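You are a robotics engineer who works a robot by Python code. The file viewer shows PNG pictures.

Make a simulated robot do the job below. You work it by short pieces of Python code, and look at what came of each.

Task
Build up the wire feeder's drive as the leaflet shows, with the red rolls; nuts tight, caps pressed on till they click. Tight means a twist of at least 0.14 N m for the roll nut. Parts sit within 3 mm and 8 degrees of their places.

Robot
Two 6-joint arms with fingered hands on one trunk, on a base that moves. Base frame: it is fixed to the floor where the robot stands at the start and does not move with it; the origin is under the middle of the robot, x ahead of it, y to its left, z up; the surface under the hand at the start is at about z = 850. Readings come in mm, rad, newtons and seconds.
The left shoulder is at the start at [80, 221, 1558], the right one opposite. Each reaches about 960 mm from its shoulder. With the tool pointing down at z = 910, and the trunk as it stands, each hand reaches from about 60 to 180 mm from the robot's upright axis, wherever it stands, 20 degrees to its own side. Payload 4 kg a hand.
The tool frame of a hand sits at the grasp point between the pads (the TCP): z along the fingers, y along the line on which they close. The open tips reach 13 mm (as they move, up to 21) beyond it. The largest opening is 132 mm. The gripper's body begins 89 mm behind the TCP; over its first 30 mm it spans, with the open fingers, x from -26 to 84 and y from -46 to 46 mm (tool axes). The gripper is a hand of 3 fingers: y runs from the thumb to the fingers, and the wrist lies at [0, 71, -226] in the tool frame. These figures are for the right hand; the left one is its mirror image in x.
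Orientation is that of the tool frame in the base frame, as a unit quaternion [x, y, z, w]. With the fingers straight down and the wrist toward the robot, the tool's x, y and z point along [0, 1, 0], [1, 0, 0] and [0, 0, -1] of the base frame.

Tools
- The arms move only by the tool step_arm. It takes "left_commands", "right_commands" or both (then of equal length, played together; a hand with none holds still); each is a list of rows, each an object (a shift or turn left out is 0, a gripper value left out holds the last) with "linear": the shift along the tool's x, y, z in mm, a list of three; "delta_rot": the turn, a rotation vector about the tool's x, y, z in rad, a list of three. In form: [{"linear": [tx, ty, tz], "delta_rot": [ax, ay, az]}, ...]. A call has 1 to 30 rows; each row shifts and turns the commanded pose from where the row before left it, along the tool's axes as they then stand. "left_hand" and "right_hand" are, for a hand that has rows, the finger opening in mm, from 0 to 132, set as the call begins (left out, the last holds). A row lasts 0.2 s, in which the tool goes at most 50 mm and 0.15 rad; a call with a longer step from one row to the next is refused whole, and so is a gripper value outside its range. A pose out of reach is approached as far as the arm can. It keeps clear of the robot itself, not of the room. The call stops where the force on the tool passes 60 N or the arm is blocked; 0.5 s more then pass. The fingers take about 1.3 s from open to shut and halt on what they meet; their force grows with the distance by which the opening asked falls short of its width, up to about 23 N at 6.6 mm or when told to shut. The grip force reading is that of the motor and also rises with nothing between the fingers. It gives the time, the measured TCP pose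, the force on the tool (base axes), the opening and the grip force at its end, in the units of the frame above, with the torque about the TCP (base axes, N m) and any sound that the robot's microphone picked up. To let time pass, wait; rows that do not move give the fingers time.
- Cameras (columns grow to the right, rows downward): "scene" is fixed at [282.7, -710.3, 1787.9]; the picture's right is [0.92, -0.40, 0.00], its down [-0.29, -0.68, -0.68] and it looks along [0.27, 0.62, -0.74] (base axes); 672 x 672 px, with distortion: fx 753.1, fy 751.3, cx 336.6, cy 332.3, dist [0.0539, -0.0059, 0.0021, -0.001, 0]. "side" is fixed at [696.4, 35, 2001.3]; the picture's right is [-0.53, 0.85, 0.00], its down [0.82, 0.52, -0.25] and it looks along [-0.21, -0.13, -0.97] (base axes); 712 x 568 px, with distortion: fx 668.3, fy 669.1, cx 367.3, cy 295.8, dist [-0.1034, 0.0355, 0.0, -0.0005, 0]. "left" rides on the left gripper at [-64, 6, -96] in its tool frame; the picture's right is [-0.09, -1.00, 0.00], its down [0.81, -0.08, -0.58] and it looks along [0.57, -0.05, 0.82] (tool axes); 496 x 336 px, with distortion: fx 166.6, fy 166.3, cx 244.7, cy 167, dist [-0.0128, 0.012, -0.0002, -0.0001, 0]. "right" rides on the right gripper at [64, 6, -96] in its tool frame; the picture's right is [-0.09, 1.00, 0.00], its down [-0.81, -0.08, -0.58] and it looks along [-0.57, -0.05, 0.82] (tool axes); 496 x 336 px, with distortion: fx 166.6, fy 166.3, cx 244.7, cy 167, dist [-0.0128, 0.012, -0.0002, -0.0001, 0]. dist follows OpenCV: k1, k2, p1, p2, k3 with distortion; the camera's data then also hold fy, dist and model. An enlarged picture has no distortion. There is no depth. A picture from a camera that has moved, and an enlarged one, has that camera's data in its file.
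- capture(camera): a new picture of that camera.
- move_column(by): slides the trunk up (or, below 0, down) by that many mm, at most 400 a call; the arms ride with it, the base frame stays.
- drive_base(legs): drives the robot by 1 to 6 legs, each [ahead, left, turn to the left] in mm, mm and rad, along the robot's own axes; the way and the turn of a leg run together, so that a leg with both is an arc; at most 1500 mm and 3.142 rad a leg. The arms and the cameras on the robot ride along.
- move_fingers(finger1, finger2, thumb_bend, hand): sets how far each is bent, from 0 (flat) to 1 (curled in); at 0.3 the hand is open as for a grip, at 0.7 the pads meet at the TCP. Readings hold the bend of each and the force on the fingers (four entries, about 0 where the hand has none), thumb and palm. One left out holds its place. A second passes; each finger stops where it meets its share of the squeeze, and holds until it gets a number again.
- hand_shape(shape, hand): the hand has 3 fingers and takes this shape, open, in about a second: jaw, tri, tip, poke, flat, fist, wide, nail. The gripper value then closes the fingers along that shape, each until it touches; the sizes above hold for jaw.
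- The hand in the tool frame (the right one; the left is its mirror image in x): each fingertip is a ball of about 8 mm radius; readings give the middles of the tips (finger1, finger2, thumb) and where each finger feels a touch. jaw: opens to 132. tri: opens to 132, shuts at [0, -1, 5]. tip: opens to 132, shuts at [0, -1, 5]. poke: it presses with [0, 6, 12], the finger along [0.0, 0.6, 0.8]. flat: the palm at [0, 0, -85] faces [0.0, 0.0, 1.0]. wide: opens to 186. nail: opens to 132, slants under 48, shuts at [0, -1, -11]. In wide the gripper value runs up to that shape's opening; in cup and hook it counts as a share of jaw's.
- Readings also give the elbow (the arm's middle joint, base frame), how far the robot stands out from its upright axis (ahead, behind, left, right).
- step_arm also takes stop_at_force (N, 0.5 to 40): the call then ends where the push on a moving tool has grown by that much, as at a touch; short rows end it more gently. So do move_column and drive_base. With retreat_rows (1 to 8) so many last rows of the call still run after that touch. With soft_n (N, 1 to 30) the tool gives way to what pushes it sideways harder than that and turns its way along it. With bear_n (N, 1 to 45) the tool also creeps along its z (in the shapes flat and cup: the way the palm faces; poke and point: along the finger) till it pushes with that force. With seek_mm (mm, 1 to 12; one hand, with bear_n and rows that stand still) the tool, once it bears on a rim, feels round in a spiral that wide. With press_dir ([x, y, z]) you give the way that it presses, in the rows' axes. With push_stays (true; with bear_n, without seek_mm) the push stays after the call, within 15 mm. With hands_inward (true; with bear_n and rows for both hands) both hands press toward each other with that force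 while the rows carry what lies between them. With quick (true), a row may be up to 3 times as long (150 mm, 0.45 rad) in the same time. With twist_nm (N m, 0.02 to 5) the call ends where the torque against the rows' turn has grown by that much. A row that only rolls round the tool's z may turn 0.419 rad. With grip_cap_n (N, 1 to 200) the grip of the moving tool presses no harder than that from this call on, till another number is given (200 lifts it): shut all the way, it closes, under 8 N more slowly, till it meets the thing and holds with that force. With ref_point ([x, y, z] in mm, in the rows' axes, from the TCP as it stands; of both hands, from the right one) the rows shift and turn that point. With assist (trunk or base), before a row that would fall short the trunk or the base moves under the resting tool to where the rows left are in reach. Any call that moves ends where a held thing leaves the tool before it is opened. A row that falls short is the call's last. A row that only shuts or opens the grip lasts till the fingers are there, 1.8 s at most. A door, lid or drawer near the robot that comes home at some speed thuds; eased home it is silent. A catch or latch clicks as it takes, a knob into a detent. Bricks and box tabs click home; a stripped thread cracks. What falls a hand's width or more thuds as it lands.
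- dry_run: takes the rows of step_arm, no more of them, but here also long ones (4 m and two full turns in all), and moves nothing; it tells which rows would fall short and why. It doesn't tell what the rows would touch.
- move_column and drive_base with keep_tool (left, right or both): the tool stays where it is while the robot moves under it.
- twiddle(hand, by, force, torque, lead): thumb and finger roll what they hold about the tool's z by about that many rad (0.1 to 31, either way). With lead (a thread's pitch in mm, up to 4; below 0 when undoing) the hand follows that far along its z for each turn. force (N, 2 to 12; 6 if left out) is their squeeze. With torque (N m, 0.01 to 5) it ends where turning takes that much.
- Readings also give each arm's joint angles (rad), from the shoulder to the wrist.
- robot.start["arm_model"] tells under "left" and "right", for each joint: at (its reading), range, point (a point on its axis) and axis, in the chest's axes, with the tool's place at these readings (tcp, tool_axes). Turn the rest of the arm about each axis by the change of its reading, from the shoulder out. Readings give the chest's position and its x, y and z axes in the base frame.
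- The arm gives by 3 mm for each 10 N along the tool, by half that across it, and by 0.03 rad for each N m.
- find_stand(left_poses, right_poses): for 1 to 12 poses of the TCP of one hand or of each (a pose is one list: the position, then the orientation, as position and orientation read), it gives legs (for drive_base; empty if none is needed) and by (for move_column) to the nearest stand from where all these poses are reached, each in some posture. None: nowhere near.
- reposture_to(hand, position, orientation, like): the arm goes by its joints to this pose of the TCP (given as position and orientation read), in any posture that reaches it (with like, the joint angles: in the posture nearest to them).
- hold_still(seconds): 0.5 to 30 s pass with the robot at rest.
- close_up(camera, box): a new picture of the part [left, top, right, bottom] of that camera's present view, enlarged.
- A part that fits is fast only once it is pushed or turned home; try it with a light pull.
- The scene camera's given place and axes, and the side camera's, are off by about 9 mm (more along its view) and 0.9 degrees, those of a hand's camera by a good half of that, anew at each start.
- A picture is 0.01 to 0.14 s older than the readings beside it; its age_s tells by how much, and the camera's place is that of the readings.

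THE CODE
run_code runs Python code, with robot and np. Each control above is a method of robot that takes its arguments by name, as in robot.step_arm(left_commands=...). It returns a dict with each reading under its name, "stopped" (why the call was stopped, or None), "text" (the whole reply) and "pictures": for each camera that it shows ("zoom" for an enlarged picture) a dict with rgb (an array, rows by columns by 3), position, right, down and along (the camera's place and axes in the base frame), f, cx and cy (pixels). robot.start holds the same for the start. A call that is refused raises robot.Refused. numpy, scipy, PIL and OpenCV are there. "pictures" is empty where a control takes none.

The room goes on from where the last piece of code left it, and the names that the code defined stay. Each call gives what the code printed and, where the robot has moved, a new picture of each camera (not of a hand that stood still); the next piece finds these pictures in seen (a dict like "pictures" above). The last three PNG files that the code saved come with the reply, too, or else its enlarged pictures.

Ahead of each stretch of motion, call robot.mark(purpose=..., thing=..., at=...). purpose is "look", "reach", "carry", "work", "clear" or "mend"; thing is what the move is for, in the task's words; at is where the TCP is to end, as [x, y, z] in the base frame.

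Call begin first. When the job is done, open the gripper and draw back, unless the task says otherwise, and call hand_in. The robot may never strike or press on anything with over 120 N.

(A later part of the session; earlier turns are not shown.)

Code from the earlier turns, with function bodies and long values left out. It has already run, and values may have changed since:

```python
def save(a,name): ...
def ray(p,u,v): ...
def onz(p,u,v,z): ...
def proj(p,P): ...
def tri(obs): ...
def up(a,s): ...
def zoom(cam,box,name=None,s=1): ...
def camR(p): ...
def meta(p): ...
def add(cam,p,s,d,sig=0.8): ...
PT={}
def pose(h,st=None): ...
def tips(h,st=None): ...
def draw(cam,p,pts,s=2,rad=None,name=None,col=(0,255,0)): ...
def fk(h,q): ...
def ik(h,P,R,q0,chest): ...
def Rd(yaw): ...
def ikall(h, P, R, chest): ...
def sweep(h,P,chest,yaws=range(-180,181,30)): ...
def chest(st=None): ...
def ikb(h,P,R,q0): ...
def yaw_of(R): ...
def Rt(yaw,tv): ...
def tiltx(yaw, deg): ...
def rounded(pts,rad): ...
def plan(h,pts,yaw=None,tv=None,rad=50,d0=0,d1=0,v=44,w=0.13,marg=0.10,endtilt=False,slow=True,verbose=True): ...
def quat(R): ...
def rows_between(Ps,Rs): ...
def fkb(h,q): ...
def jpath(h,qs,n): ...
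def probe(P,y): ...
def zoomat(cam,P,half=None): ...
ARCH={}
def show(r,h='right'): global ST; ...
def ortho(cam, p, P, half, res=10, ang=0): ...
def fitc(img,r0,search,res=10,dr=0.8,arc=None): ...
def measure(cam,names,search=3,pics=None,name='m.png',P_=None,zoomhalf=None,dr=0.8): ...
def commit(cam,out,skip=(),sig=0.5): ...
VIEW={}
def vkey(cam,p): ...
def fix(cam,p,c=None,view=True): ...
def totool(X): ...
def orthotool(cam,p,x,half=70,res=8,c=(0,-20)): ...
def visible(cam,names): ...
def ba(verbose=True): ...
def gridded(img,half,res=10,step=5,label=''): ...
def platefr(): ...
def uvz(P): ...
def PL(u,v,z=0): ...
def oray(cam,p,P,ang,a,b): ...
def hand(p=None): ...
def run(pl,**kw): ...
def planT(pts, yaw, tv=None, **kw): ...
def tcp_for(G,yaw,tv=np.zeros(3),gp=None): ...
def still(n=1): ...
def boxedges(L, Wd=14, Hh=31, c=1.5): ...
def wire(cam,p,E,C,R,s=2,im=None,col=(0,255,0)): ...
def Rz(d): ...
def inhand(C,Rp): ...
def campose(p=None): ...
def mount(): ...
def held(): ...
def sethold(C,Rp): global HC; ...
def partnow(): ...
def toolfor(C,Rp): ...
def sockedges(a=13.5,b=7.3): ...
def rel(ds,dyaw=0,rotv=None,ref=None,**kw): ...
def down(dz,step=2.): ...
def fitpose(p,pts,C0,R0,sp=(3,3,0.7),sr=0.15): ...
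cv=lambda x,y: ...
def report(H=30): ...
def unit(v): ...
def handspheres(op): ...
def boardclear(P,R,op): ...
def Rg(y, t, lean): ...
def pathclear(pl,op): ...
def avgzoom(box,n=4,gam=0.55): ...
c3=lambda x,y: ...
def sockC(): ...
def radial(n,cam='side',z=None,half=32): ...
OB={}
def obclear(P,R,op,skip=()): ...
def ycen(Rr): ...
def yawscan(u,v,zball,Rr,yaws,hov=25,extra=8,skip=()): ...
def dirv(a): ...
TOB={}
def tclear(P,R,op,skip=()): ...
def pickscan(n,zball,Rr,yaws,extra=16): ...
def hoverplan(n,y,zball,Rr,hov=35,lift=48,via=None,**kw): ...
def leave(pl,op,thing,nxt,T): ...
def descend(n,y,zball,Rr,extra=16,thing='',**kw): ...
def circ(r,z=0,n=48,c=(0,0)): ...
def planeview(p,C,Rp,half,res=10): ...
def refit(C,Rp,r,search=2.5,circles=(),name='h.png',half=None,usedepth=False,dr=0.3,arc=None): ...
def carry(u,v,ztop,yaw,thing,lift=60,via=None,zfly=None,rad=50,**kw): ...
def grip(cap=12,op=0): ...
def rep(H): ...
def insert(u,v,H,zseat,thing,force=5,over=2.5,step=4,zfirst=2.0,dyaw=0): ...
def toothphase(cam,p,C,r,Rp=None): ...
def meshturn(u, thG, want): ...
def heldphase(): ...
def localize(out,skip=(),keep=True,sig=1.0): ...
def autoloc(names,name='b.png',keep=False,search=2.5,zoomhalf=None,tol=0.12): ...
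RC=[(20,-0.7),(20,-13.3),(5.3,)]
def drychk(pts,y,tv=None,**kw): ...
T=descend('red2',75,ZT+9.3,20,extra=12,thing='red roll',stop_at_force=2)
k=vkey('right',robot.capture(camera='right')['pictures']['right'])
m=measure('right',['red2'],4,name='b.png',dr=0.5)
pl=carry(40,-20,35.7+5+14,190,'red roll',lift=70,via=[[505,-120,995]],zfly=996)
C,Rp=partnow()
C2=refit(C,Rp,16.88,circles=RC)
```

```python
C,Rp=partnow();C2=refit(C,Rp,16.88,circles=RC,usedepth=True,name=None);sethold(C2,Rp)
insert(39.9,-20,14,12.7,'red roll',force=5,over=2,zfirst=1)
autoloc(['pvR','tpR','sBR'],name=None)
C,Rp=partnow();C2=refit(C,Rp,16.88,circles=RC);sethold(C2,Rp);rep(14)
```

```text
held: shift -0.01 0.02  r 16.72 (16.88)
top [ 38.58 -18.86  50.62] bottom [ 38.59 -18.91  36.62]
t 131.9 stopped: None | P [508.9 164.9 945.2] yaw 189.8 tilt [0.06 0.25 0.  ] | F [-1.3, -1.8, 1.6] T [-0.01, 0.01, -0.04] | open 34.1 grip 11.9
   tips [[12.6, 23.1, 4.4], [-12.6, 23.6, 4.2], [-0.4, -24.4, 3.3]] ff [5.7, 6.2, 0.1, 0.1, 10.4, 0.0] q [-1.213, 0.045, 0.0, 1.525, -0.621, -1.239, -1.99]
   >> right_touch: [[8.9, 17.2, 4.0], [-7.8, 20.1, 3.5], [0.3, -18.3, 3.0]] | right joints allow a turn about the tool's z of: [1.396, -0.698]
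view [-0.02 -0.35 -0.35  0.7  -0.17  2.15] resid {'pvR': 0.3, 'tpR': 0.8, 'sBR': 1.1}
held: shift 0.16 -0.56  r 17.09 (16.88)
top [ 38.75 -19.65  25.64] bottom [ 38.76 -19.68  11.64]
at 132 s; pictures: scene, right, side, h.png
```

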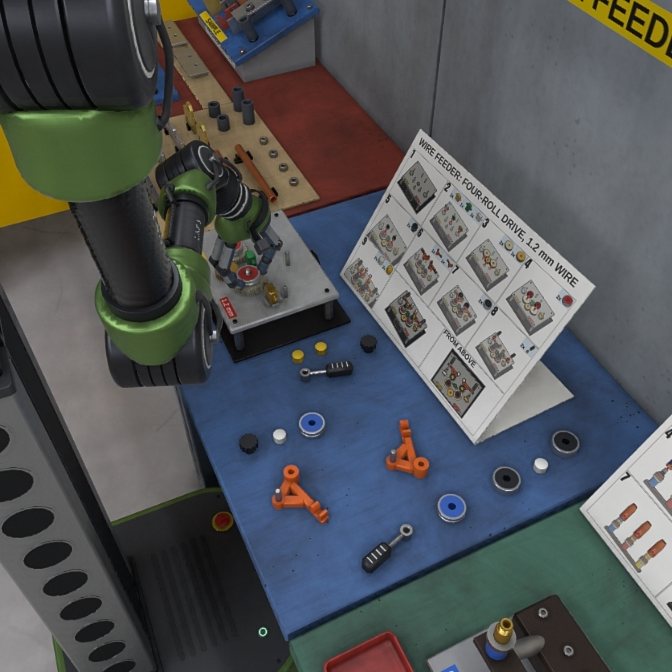

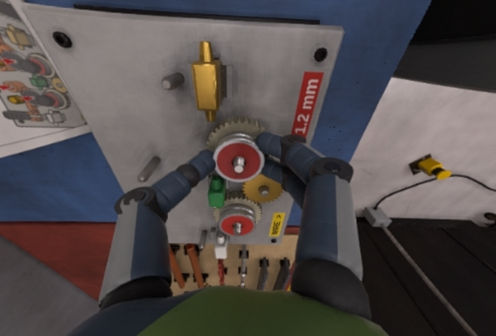

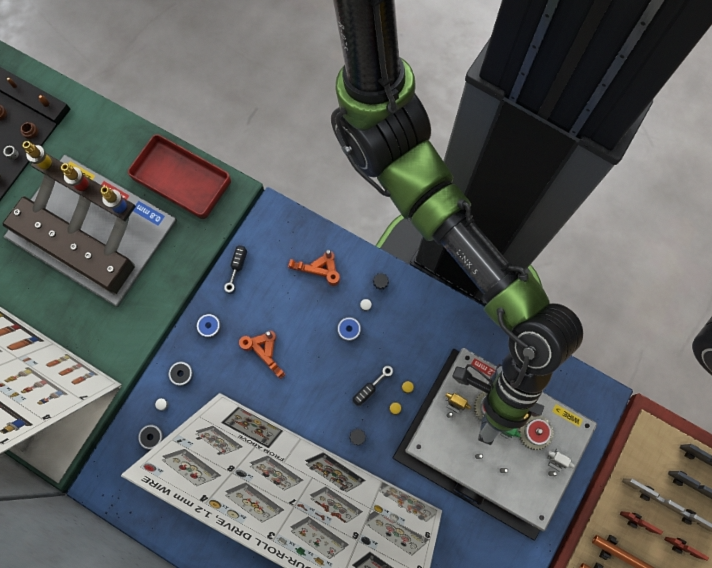

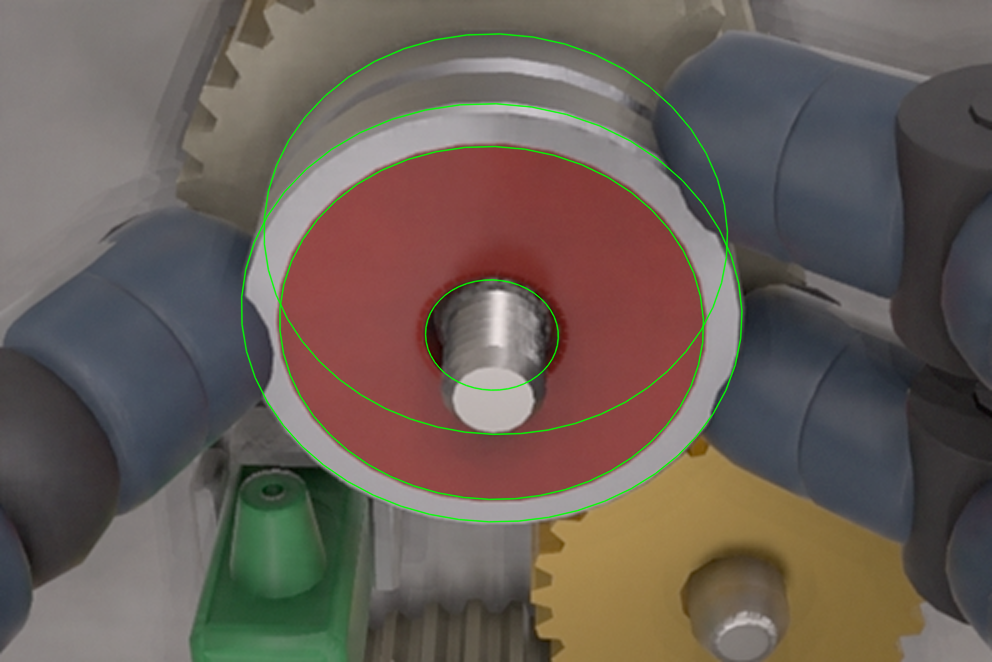

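```python
OB['rollR']=('c',40,-20,20,12.7,26.7)
a=zoomat('scene',PT['nut1']-[0,0,10],25);b=zoomat('scene',PT['nut2']-[0,0,10],25)
g=lambda p:(255*(p['rgb']/255)**0.55).astype(np.uint8)
save(np.hstack([g(a),g(b)]),'n1.png')
a=zoomat('side',PT['nut1']-[0,0,10],30);b=zoomat('side',PT['nut2']-[0,0,10],30)
save(np.hstack([g(a),g(b)]),'n2.png')
c=zoomat('right',PL(40,-20,31),9);save(up(g(c),2),'n3.png')
print(PT['nut1'],PT['nut2'])
pickscan('nut1',868,13.7,[45,60,75,90,105,120,135,150,165,180])
pickscan('nut2',868,13.7,[90,105,120,135,150,165,180,195,210])
```

```text
[409.03 -98.59 874.25] [656.08   9.08 874.23]
   45 (6.1, 'wc1') (-0.1, 5, array([   7., -293.]))
   60 (12.4, 'wc1') (-0.09, 5, array([  12., -299.]))
   75 (19.6, 'wc1') (-0.06, 5, array([  16., -307.]))
   90 (27.0, 'wc1') (0.01, 5, array([  19., -317.]))
   105 (24.4, 'aA') (0.09, 5, array([  22., -329.]))
   120 (22.5, 'aA') (0.2, 5, array([  24., -344.]))
   135 (15.7, 'wc1') (0.33, 5, array([  26., -359.]))
   150 (8.4, 'wc1') (0.48, 5, array([  26., -375.]))
   165 (2.7, 'wc1') (0.56, 1, array([  23., -390.]))
   180 (0.7, 'wc1') (0.51, 1, array([  14., -402.]))
   90 (20.8, 'leaflet0') (0.18, 5, array([ 180., -133.]))
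   105 (24.0, 'plate') (0.29, 5, array([ 166., -142.]))
   120 (21.6, 'plate') (0.43, 5, array([ 150., -153.]))
   135 (16.7, 'leaflet0') (0.58, 5, array([ 136., -166.]))
   150 (10.8, 'leaflet0') (0.75, 5, array([ 122., -179.]))
   165 (6.4, 'leaflet0') (0.92, 5, array([ 110., -191.]))
   180 (4.3, 'leaflet0') (0.73, 6, array([ 101., -200.]))
   195 (4.6, 'leaflet0') (0.37, 6, array([  94., -207.]))
   210 (7.5, 'leaflet0') (-0.07, 6, array([  92., -210.]))
at 132 s; pictures: n1.png, n2.png, n3.png
```

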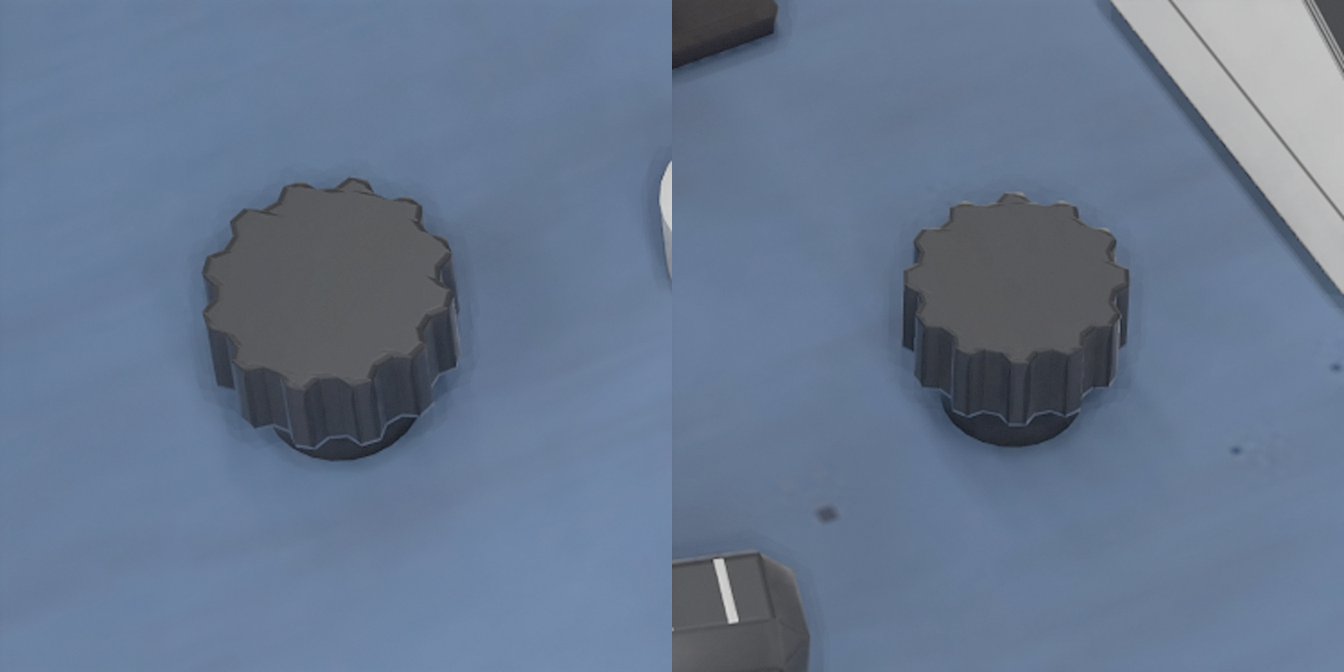

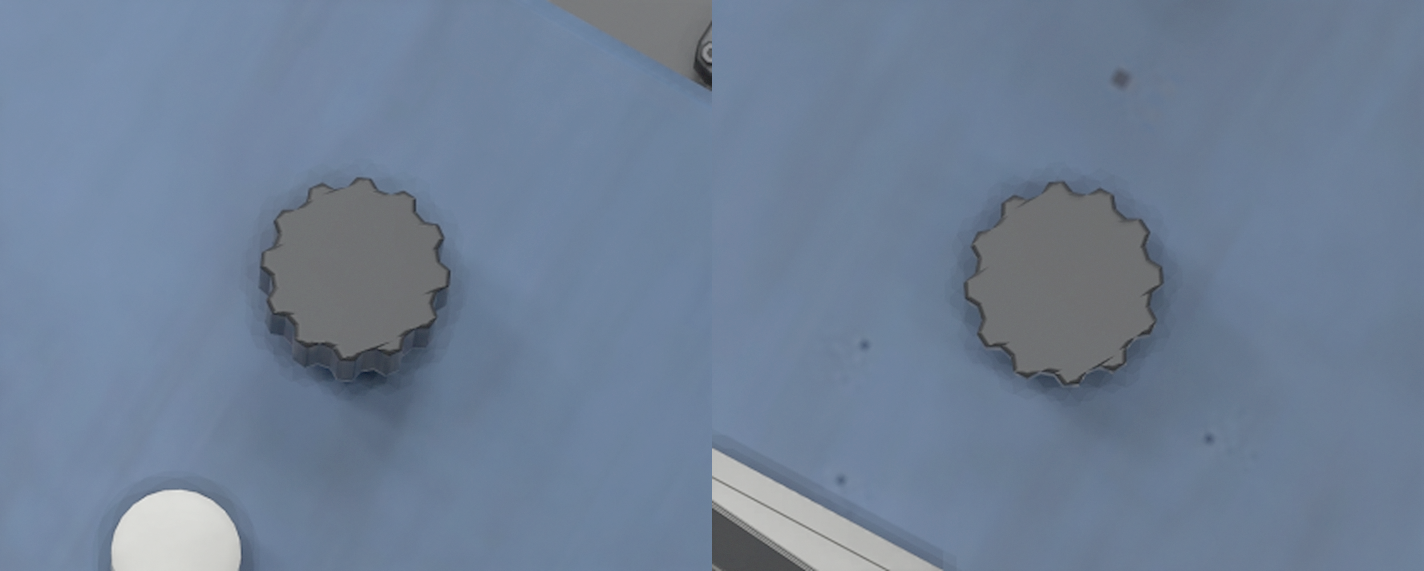

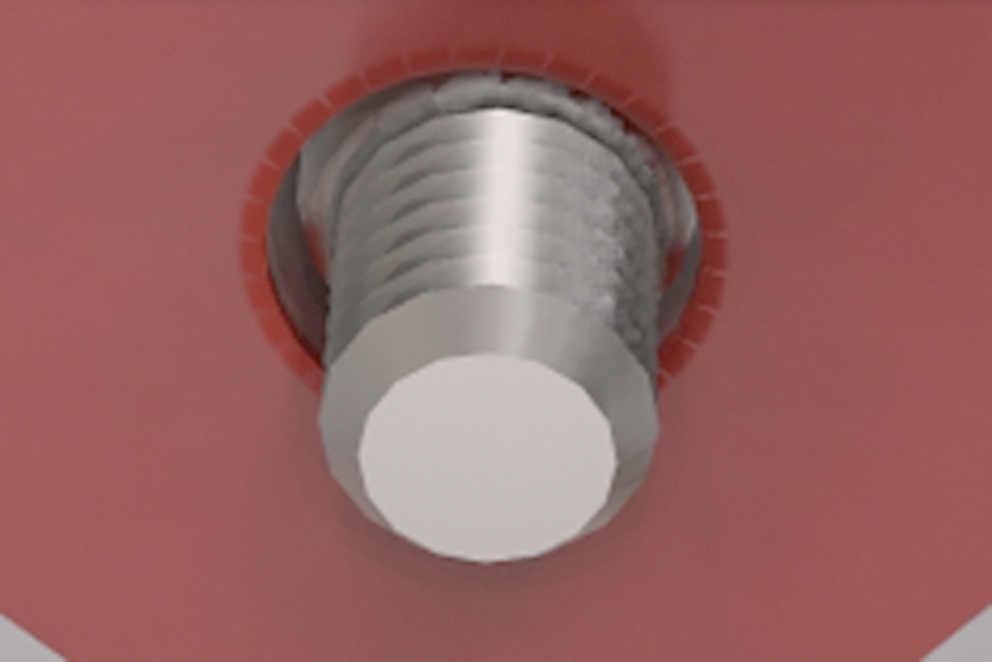

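```python
T,pl=hoverplan('nut1',122,868,13.7,hov=40,lift=48)
H0=hand()[0]
print(drychk([H0+[0,0,48],T+[0,0,85],T+[0,0,40],T-[4,0,2]],122,d0=30,d1=70))
leave(pl,42,'red roll','roll nut',T)
r=show(robot.hand_shape(shape='tip',hand='right'))
p=zoomat('scene',PL(0,-20,20),80);save(p['rgb'],'s1.png')
```

```text
plan right: 13 rows, L 354, tilt max 0 deg, worst margin (np.float64(0.13), 5, 9), ik err 0.0, q end [-1.18 -0.48  0.    1.87 -0.57 -1.81 -0.97]
('every row is in reach', 14, (np.float64(0.13), 5, 9))
t 133.0 stopped: None | P [509.9 165.3 946.7] yaw 189.8 tilt [0.06 0.25 0.  ] | F [-0.1, 0.2, 0.8] T [-0.04, 0.03, -0.02] | open 40.5 grip 0.0
   tips [[12.9, 25.7, 3.5], [-12.1, 27.9, 3.6], [0.6, -28.1, 4.0]] ff [0.6, 0.2, 0.1, 0.0, 0.0, 0.0] q [-1.213, 0.045, 0.0, 1.524, -0.621, -1.237, -1.99]
   >> right_touch: [[8.0, 25.3, 13.3], [-6.6, 26.5, 12.8], -] | right joints allow a turn about the tool's z of: [1.396, -0.698]
t 136.4 stopped: None | P [ 409.1 -100.   911.8] yaw 122.3 tilt [0.16 0.28 0.  ] | F [-0.8, -0.1, 0.1] T [-0.02, 0.01, 0.03] | open 42.9 grip 0.0
   tips [[11.8, 29.2, 4.1], [-11.9, 28.3, 5.4], [-0.2, -30.1, 4.5]] ff [0.0, 0.0, 0.0, 0.1, 0.0, 0.0] q [-1.187, -0.475, 0.0, 1.874, -0.564, -1.812, -0.97]
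   >> right joints allow a turn about the tool's z of: [0.524, -1.571]
t 137.3 stopped: None | P [ 409.  -100.3  911.9] yaw 122.3 tilt [0.16 0.28 0.  ] | F [-0.2, 0.6, -0.8] T [-0.02, -0.01, 0.0] | open 131.6 grip 0.1
   tips [[11.4, 72.2, 6.3], [-12.4, 71.5, 5.4], [-0.4, -72.7, 5.6]] ff [0.0, 0.0, 0.0, 0.0, 0.1, 0.0] q [-1.187, -0.475, 0.0, 1.874, -0.564, -1.812, -0.97]
at 137 s; pictures: scene, right, side, s1.png
```

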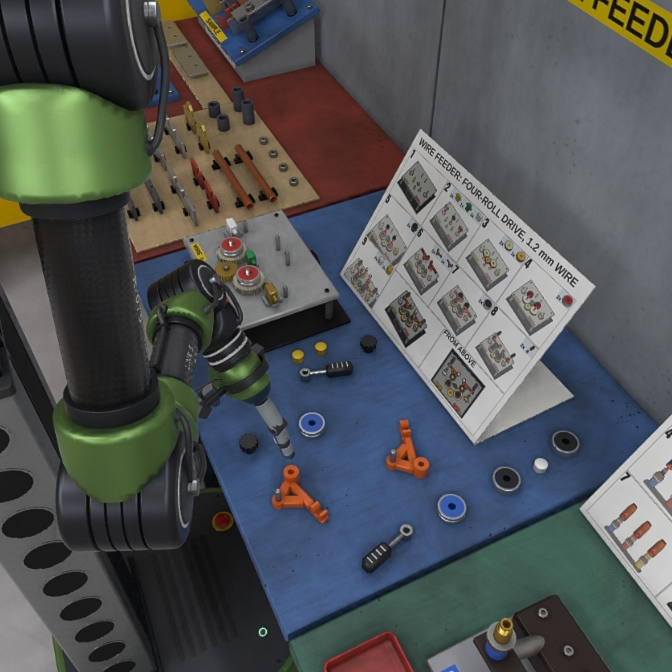

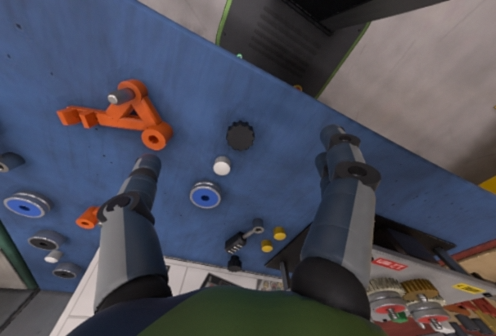

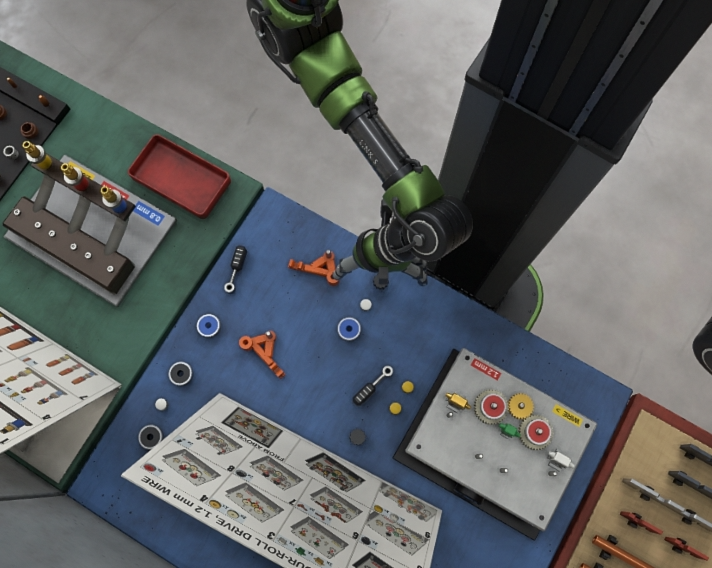

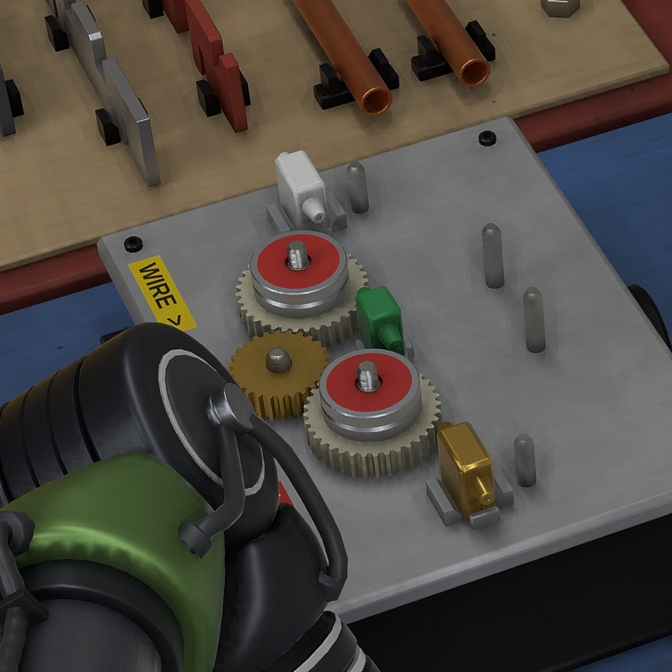

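```python
autoloc(['wc1','blue1','aA_piv','aA_pin'],keep=False,tol=0.2)
ARCH[('right','aA_fromnut1')]=zoomat('right',(PT['aA_piv']+PT['aA_pin'])/2+[12,-25,-10],60)
save(up(ARCH[('right','aA_fromnut1')]['rgb'],2),'a.png')
p=zoomat('right',PT['nut1'],24)
img=ortho('right',p,PT['nut1'],20);img=(255*(img/255)**0.5).astype(np.uint8)
save(gridded(img,20),'n1.png')
ARCH[('right','nut1')]=p
```

```text
view [-0.89  0.45 -0.41 -0.87 -0.95  0.28] resid {'wc1': 1.6, 'blue1': 0.3, 'aA_piv': 0.7, 'aA_pin': 0.6}
at 137 s; pictures: b.png, a.png, n1.png
```

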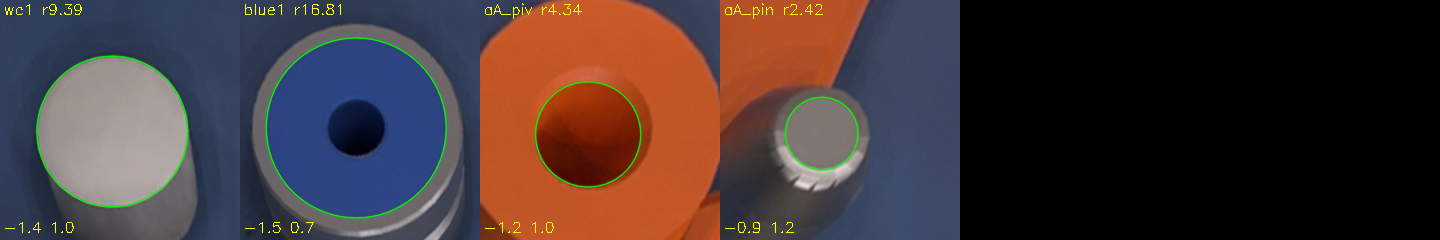

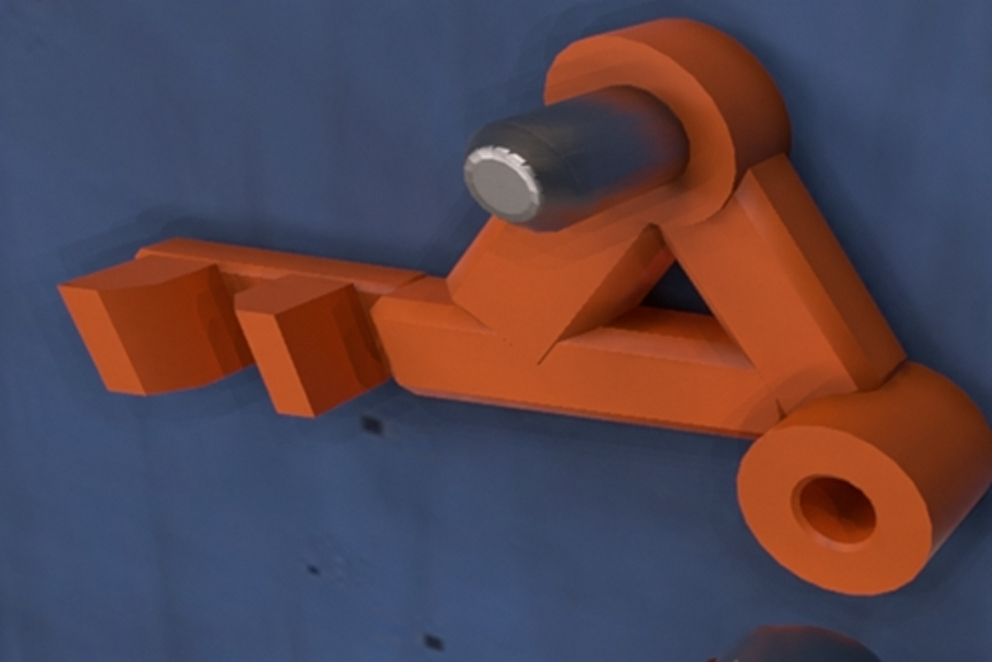

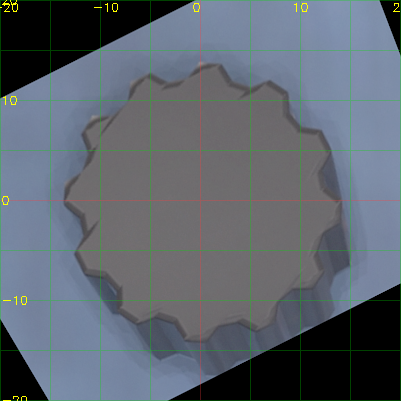

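```python
PT['nut1']=PT['nut1']+[-0.15,-0.3,0]
op,yc=ycen(13.9);R=Rd(122);T=np.r_[PT['nut1'][:2],868.3]-R@[0,yc,4.5];print(op,yc,T,hand()[0])
robot.mark(purpose='reach',thing='roll nut',at=list(T))
d=T+[0,0,20]-hand()[0]
rel([d/5]*5,right_hand=40)
```

```text
23.837819932159867 1.3310900339200664 [ 409.59 -100.02  872.8 ] [ 410.45 -100.06  912.2 ]
t 138.8 stopped: None | P [409.9 -99.5 892. ] yaw 122.3 tilt [0.12 0.39 0.  ] | F [-0.4, -1.0, -0.1] T [-0.01, -0.01, -0.03] | open 46.1 grip 6.6
   tips [[12.3, 31.9, 5.1], [-11.6, 31.0, 4.5], [0.5, -31.9, 4.2]] ff [0.0, 0.1, 0.1, 0.0, 0.0, 0.0] q [-1.192, -0.459, 0.0, 1.805, -0.555, -1.77, -0.937]
   >> right joints allow a turn about the tool's z of: [0.698, -1.571]
at 139 s; pictures: scene, right, side
```

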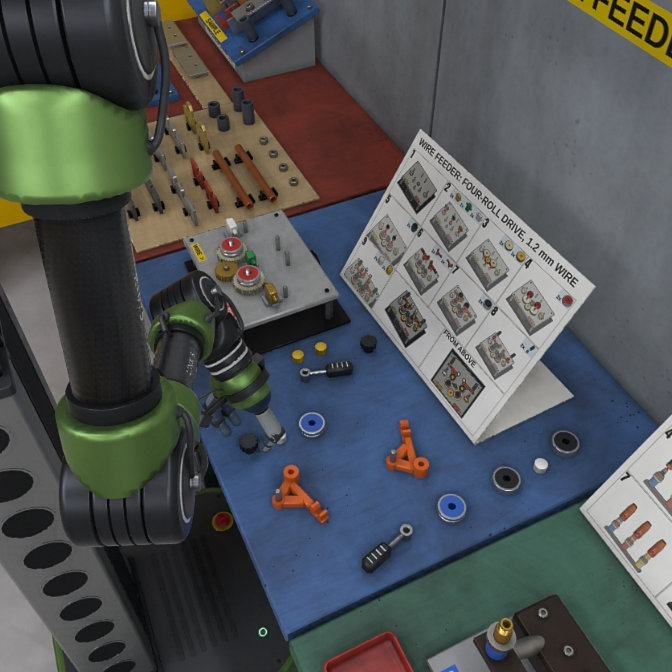

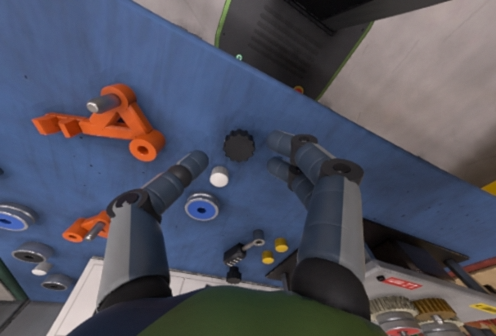

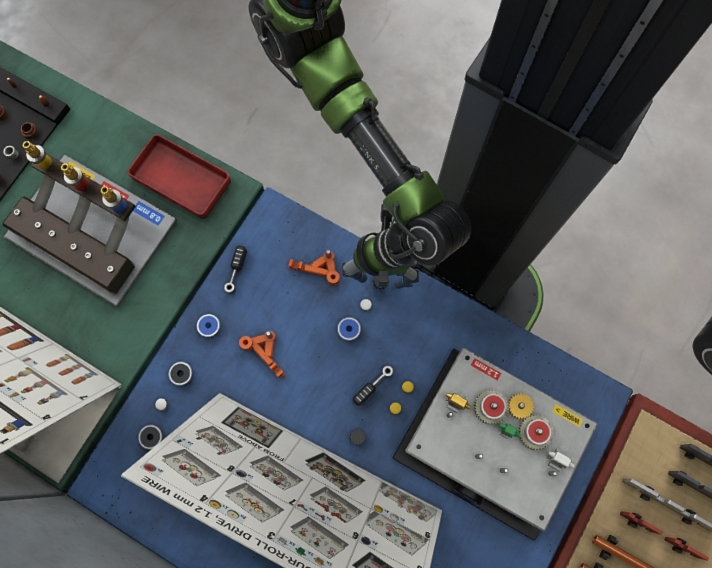

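```python
autoloc(['wc1','blue1','aA_piv','aA_pin'],keep=False,tol=0.2,name=None)
T=np.r_[PT['nut1'][:2],868.3+4.5];d=T-hand()[0];print(d)
rel([[d[0],d[1],d[2]*0.4],[0,0,d[2]*0.35],[0,0,d[2]*0.25]],stop_at_force=2)
autoloc(['wc1','blue1','aA_piv'],keep=False,tol=0.2)
print(hand()[0]-T)
```

```text
skipped ['aA_pin']
view [ 0.07  0.53 -0.06 -1.15  0.23  0.31] resid {'wc1': 1.0, 'blue1': 0.6, 'aA_piv': 0.6}
[ -1.15   1.01 -19.38]
t 140.2 stopped: None | P [409.4 -99.7 872.3] yaw 122.3 tilt [0.12 0.39 0.  ] | F [-0.5, 0.4, -0.1] T [-0.02, -0.01, -0.02] | open 39.9 grip 0.0
   tips [[12.3, 27.4, 6.1], [-12.3, 28.7, 7.0], [-0.5, -28.6, 4.0]] ff [0.0, 0.0, 0.0, 0.0, 0.0, 0.0] q [-1.194, -0.438, 0.0, 1.733, -0.548, -1.726, -0.908]
   >> right joints allow a turn about the tool's z of: [1.047, -1.571]
view [-0.76  0.11 -0.22 -0.32 -0.28  0.44] resid {'wc1': 1.2, 'blue1': 0.6, 'aA_piv': 0.5}
[0.88 0.05 0.46]
at 140 s; pictures: scene, right, side, b.png
```

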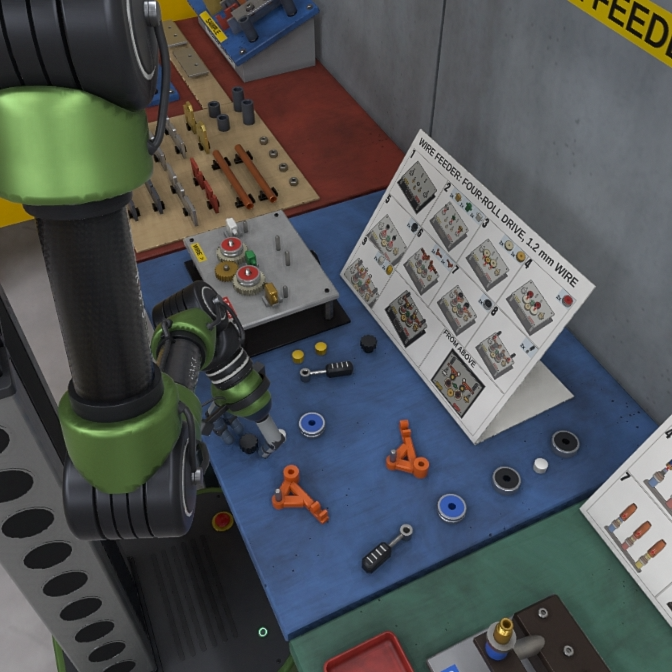

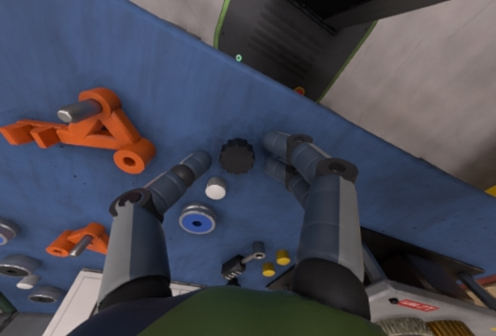

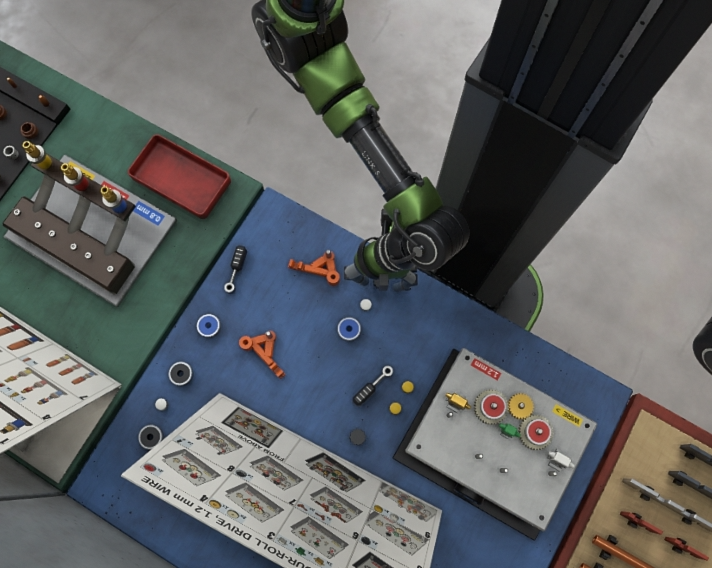

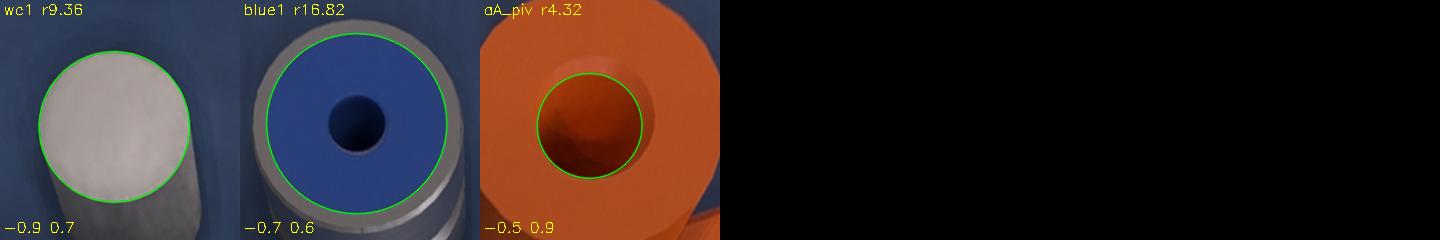

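```python
def nutpts(ph,z=0,rt=13.9,rv=12.0):
    P=[]
    for k in range(14):
        a=ph+k*2*np.pi/14
        for da,r in ((-0.155,rv),(-0.06,rt),(0.06,rt),(0.155,rv)):
            P.append([r*np.cos(a+da),r*np.sin(a+da),z])
    P=np.array(P);return np.stack([P,np.roll(P,-1,0)],1)
print(circ(5).shape)
def navg(C,half=24,n=4):
    ps=[zoomat('right',C,half) for _ in range(n)];p=ps[0];p['rgb']=np.mean([q['rgb'].astype(float) for q in ps],0).round().astype(np.uint8);return p
p0=navg(PT['nut1']-[0,0,5],30)
save(up((255*(p0['rgb']/255)**0.5).astype(np.uint8),2),'n0.png')
grip(10)
p1=navg(PT['nut1']-[0,0,5],30)
save(up((255*(p1['rgb']/255)**0.5).astype(np.uint8),2),'n1.png')
```

```text
(48, 2, 3)
t 141.7 stopped: None | P [409.4 -99.8 872.3] yaw 122.3 tilt [0.16 0.28 0.  ] | F [0.9, 0.0, 0.0] T [0.0, -0.02, 0.0] | open 19.8 grip 10.2
   tips [[11.9, 17.6, 4.7], [-11.7, 17.0, 4.3], [-0.2, -19.1, 3.8]] ff [4.3, 4.3, 0.0, 0.1, 8.5, 0.0] q [-1.194, -0.44, 0.0, 1.733, -0.55, -1.726, -0.908]
   >> right_touch: [[8.7, 11.7, 4.9], [-7.5, 13.0, 5.7], [-0.9, -12.1, 3.6]] | right joints allow a turn about the tool's z of: [1.047, -1.571]
at 142 s; pictures: scene, right, side, n0.png, n1.png
```

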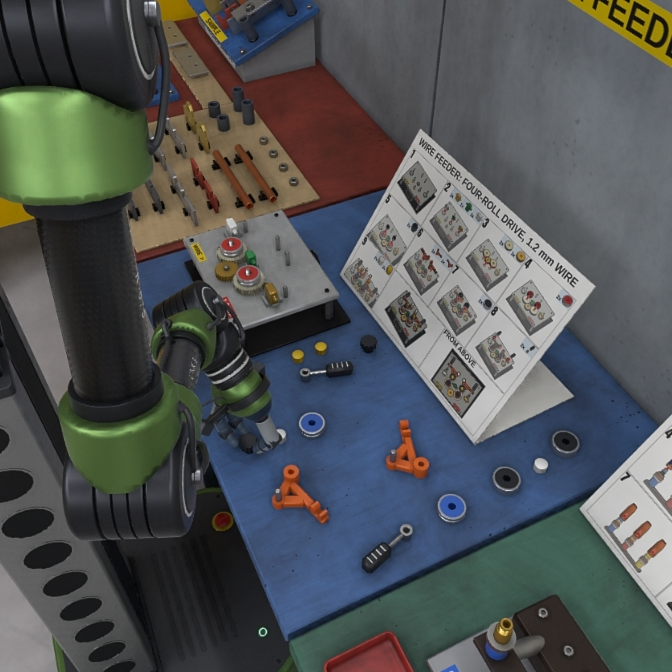

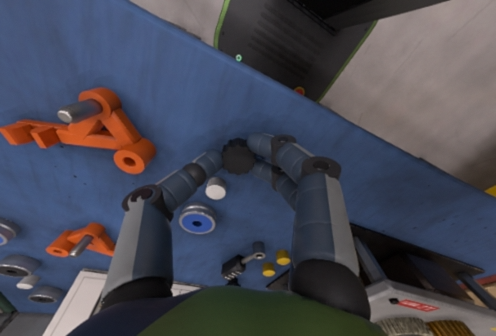

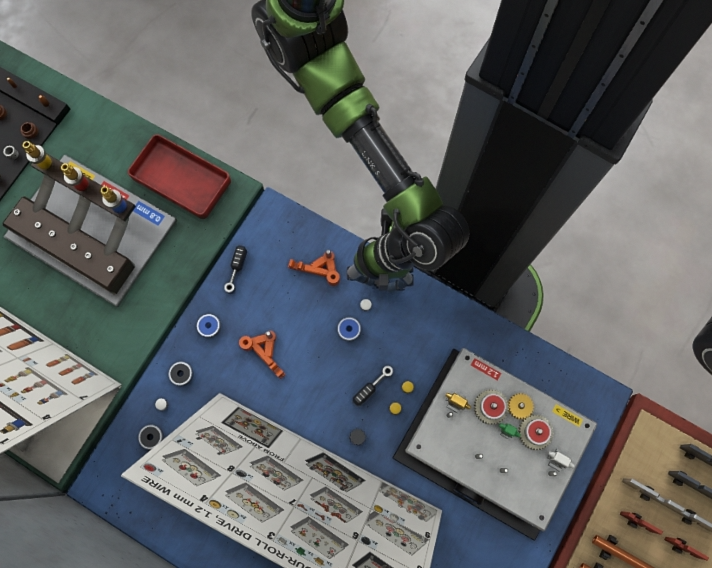

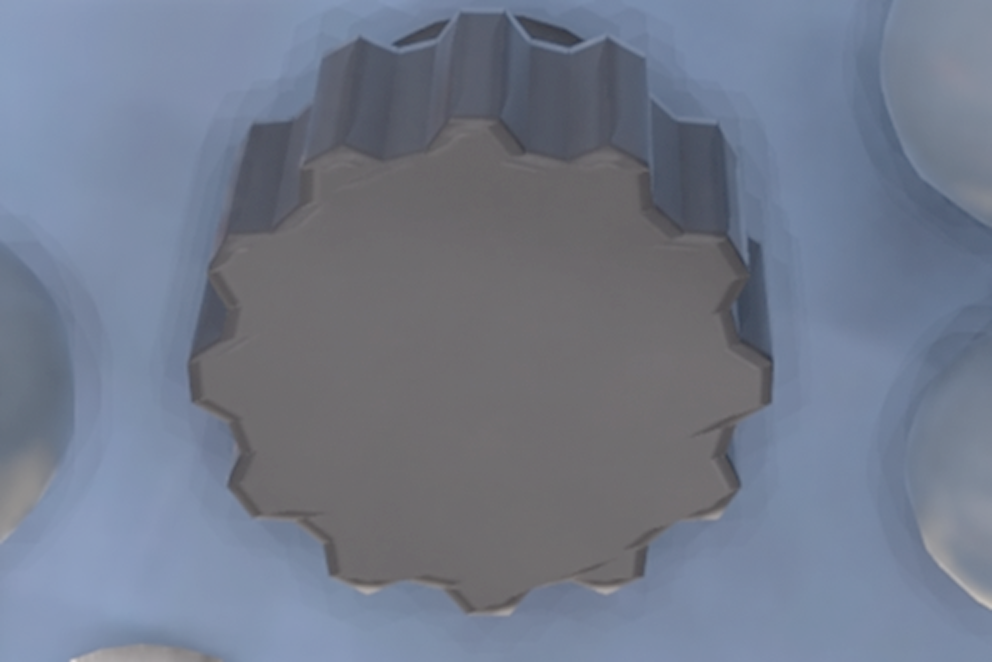

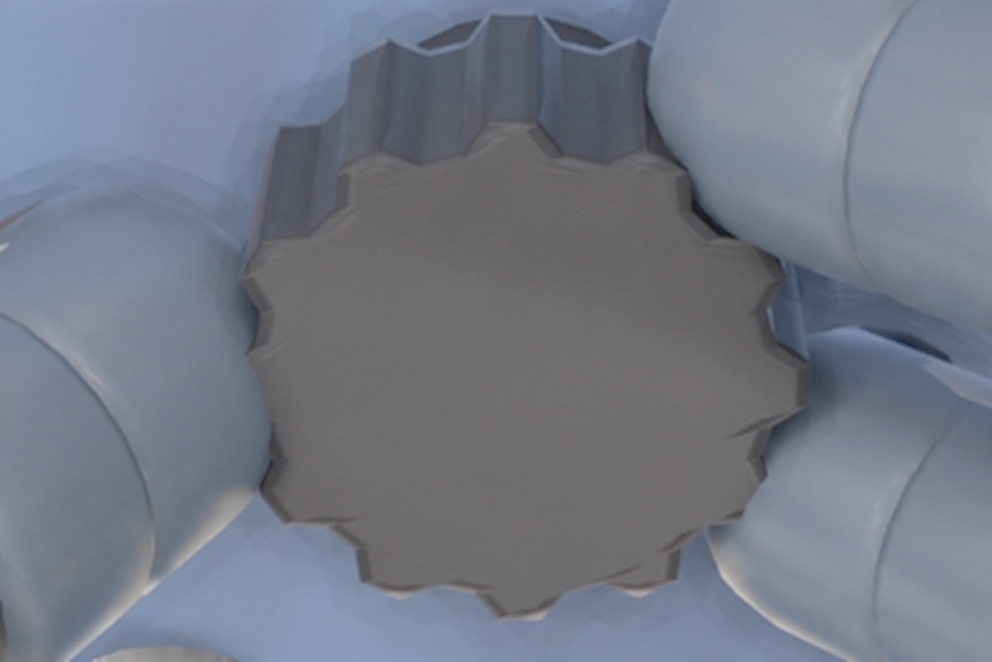

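```python
from scipy.ndimage import gaussian_filter,map_coordinates
from scipy.optimize import minimize
def nutpts(ph,z=0,rt=13.9,rv=11.9):
    P=[]
    for k in range(12):
        a=ph+k*2*np.pi/12
        for da,r in ((-0.262,rv),(-0.16,12.15),(-0.07,rt),(0.07,rt),(0.16,12.15)):
            P.append([r*np.cos(a+da),r*np.sin(a+da),z])
    P=np.array(P);return np.stack([P,np.roll(P,-1,0)],1)
def fitnut(C,Rp,name='n1.png',p=None,search=3,usedepth=True,zb=-11.4):
    p=p or navg(C-[0,0,5],30);q=fix('right',p)
    g=(p['rgb'].astype(float)/255)**0.5;
    def G(s):
        gx=np.stack([gaussian_filter(g[...,k],s,order=(0,1)) for k in range(3)],-1);gy=np.stack([gaussian_filter(g[...,k],s,order=(1,0)) for k in range(3)],-1)
        m=np.sqrt((gx**2+gy**2).sum(-1));return np.minimum(m,np.percentile(m,96))
    cp,_=campose(p);ray=(C-cp)/np.linalg.norm(C-cp)
    def pts(x):
        E=nutpts(x[2],-0.5);S=np.concatenate([E[:,0]*t+E[:,1]*(1-t) for t in (0.17,0.5,0.83)])
        return C+Rp@[x[0],x[1],0]+ray*x[3]+S@Rp.T
    def sc(x,M):
        W=pts(x);D=W-q['position'];z=D@q['along'];u=q['f']*(D@q['right'])/z+q['cx'];v=q['f']*(D@q['down'])/z+q['cy']
        return -map_coordinates(M,[v,u],order=1).mean()
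    M=G(2.5);best=min(((sc([a,b,ph,0],M),a,b,ph) for a in np.arange(-search,search+.1,0.5) for b in np.arange(-search,search+.1,0.5) for ph in np.arange(0,np.pi/6,0.05)))
    x=np.array(list(best[1:])+[0.])
    for s in (2,1):
        M=G(s);f=(lambda y:sc(y,M)) if usedepth else (lambda y:sc([y[0],y[1],y[2],0],M))
        x=minimize(f,x,method='Nelder-Mead',options=dict(initial_simplex=x+np.vstack([np.zeros(4),np.diag([.3,.3,.02,1.])]),xatol=1e-3,fatol=1e-8)).x
    if not usedepth: x[3]=0
    C2=C+Rp@[x[0],x[1],0]+ray*x[3];print('nut fit',x.round(2),'phase %.1f'%np.degrees(x[2]))
    if name:
        p=dict(p);p['rgb']=(255*g).astype(np.uint8)
        save(wire('right',p,np.concatenate([nutpts(x[2],-0.5),nutpts(x[2],zb),circ(9,-22)]),C2,Rp,2),name)
    return C2
C0=fitnut(PT['nut1'],np.eye(3),'n0.png',p=p0);print(C0-PT['nut1'])
C1=fitnut(PT['nut1'],np.eye(3),'n1.png',p=p1);print(C1-PT['nut1'])
```

```text
nut fit [ 0.29 -0.03  0.46 -3.48] phase 26.5
[-1.46 -0.75  2.92]
nut fit [-0.36  1.37  0.46 -4.03] phase 26.6
[-2.39  0.56  3.38]
at 142 s; pictures: n0.png, n1.png
```

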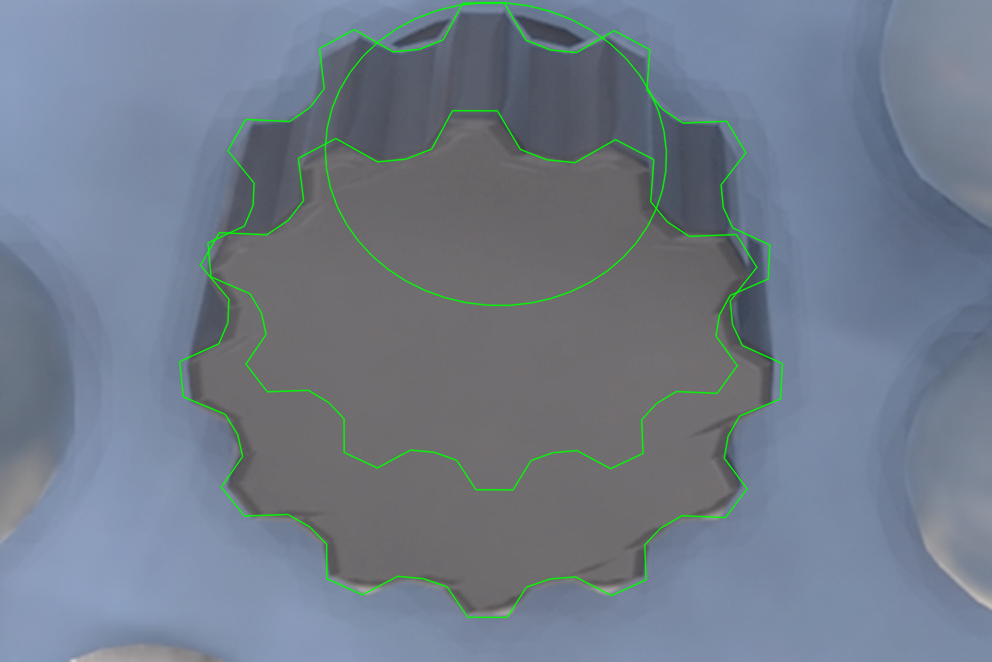

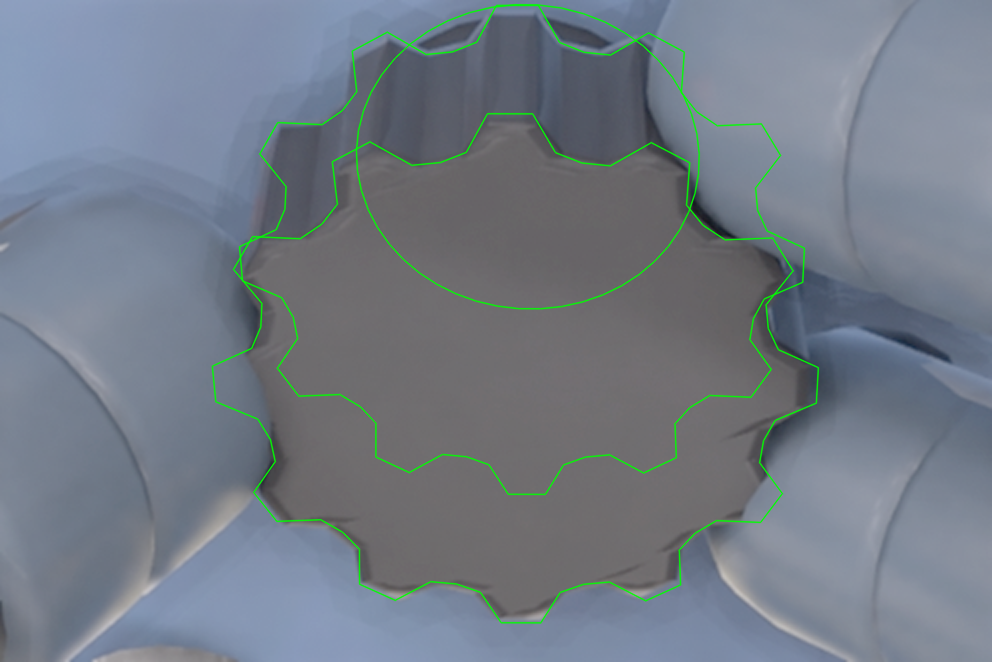

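```python
def nutpts(ph,z=0,rt=13.92,rv=12.3):
    P=[]
    for k in range(12):
        a=ph+k*2*np.pi/12
        for da,r in ((-0.262,rv),(-0.155,12.55),(-0.068,rt),(0.068,rt),(0.155,12.55)):
            P.append([r*np.cos(a+da),r*np.sin(a+da),z])
    P=np.array(P);return np.stack([P,np.roll(P,-1,0)],1)
C0=fitnut(PT['nut1'],np.eye(3),'n0.png',p=p0);print(C0-PT['nut1'])
C1=fitnut(PT['nut1'],np.eye(3),'n1.png',p=p1,usedepth=False);print(C1-PT['nut1'])
sethold(C1,np.eye(3));print(held()[0])
```

```text
nut fit [ 0.37 -0.07  0.46 -0.6 ] phase 26.6
[ 0.07 -0.2   0.51]
nut fit [-0.38  1.42  0.46  0.  ] phase 26.1
[-0.38  1.42  0.  ]
[ 0.37  1.12 -1.25]
at 142 s; pictures: n0.png, n1.png
```

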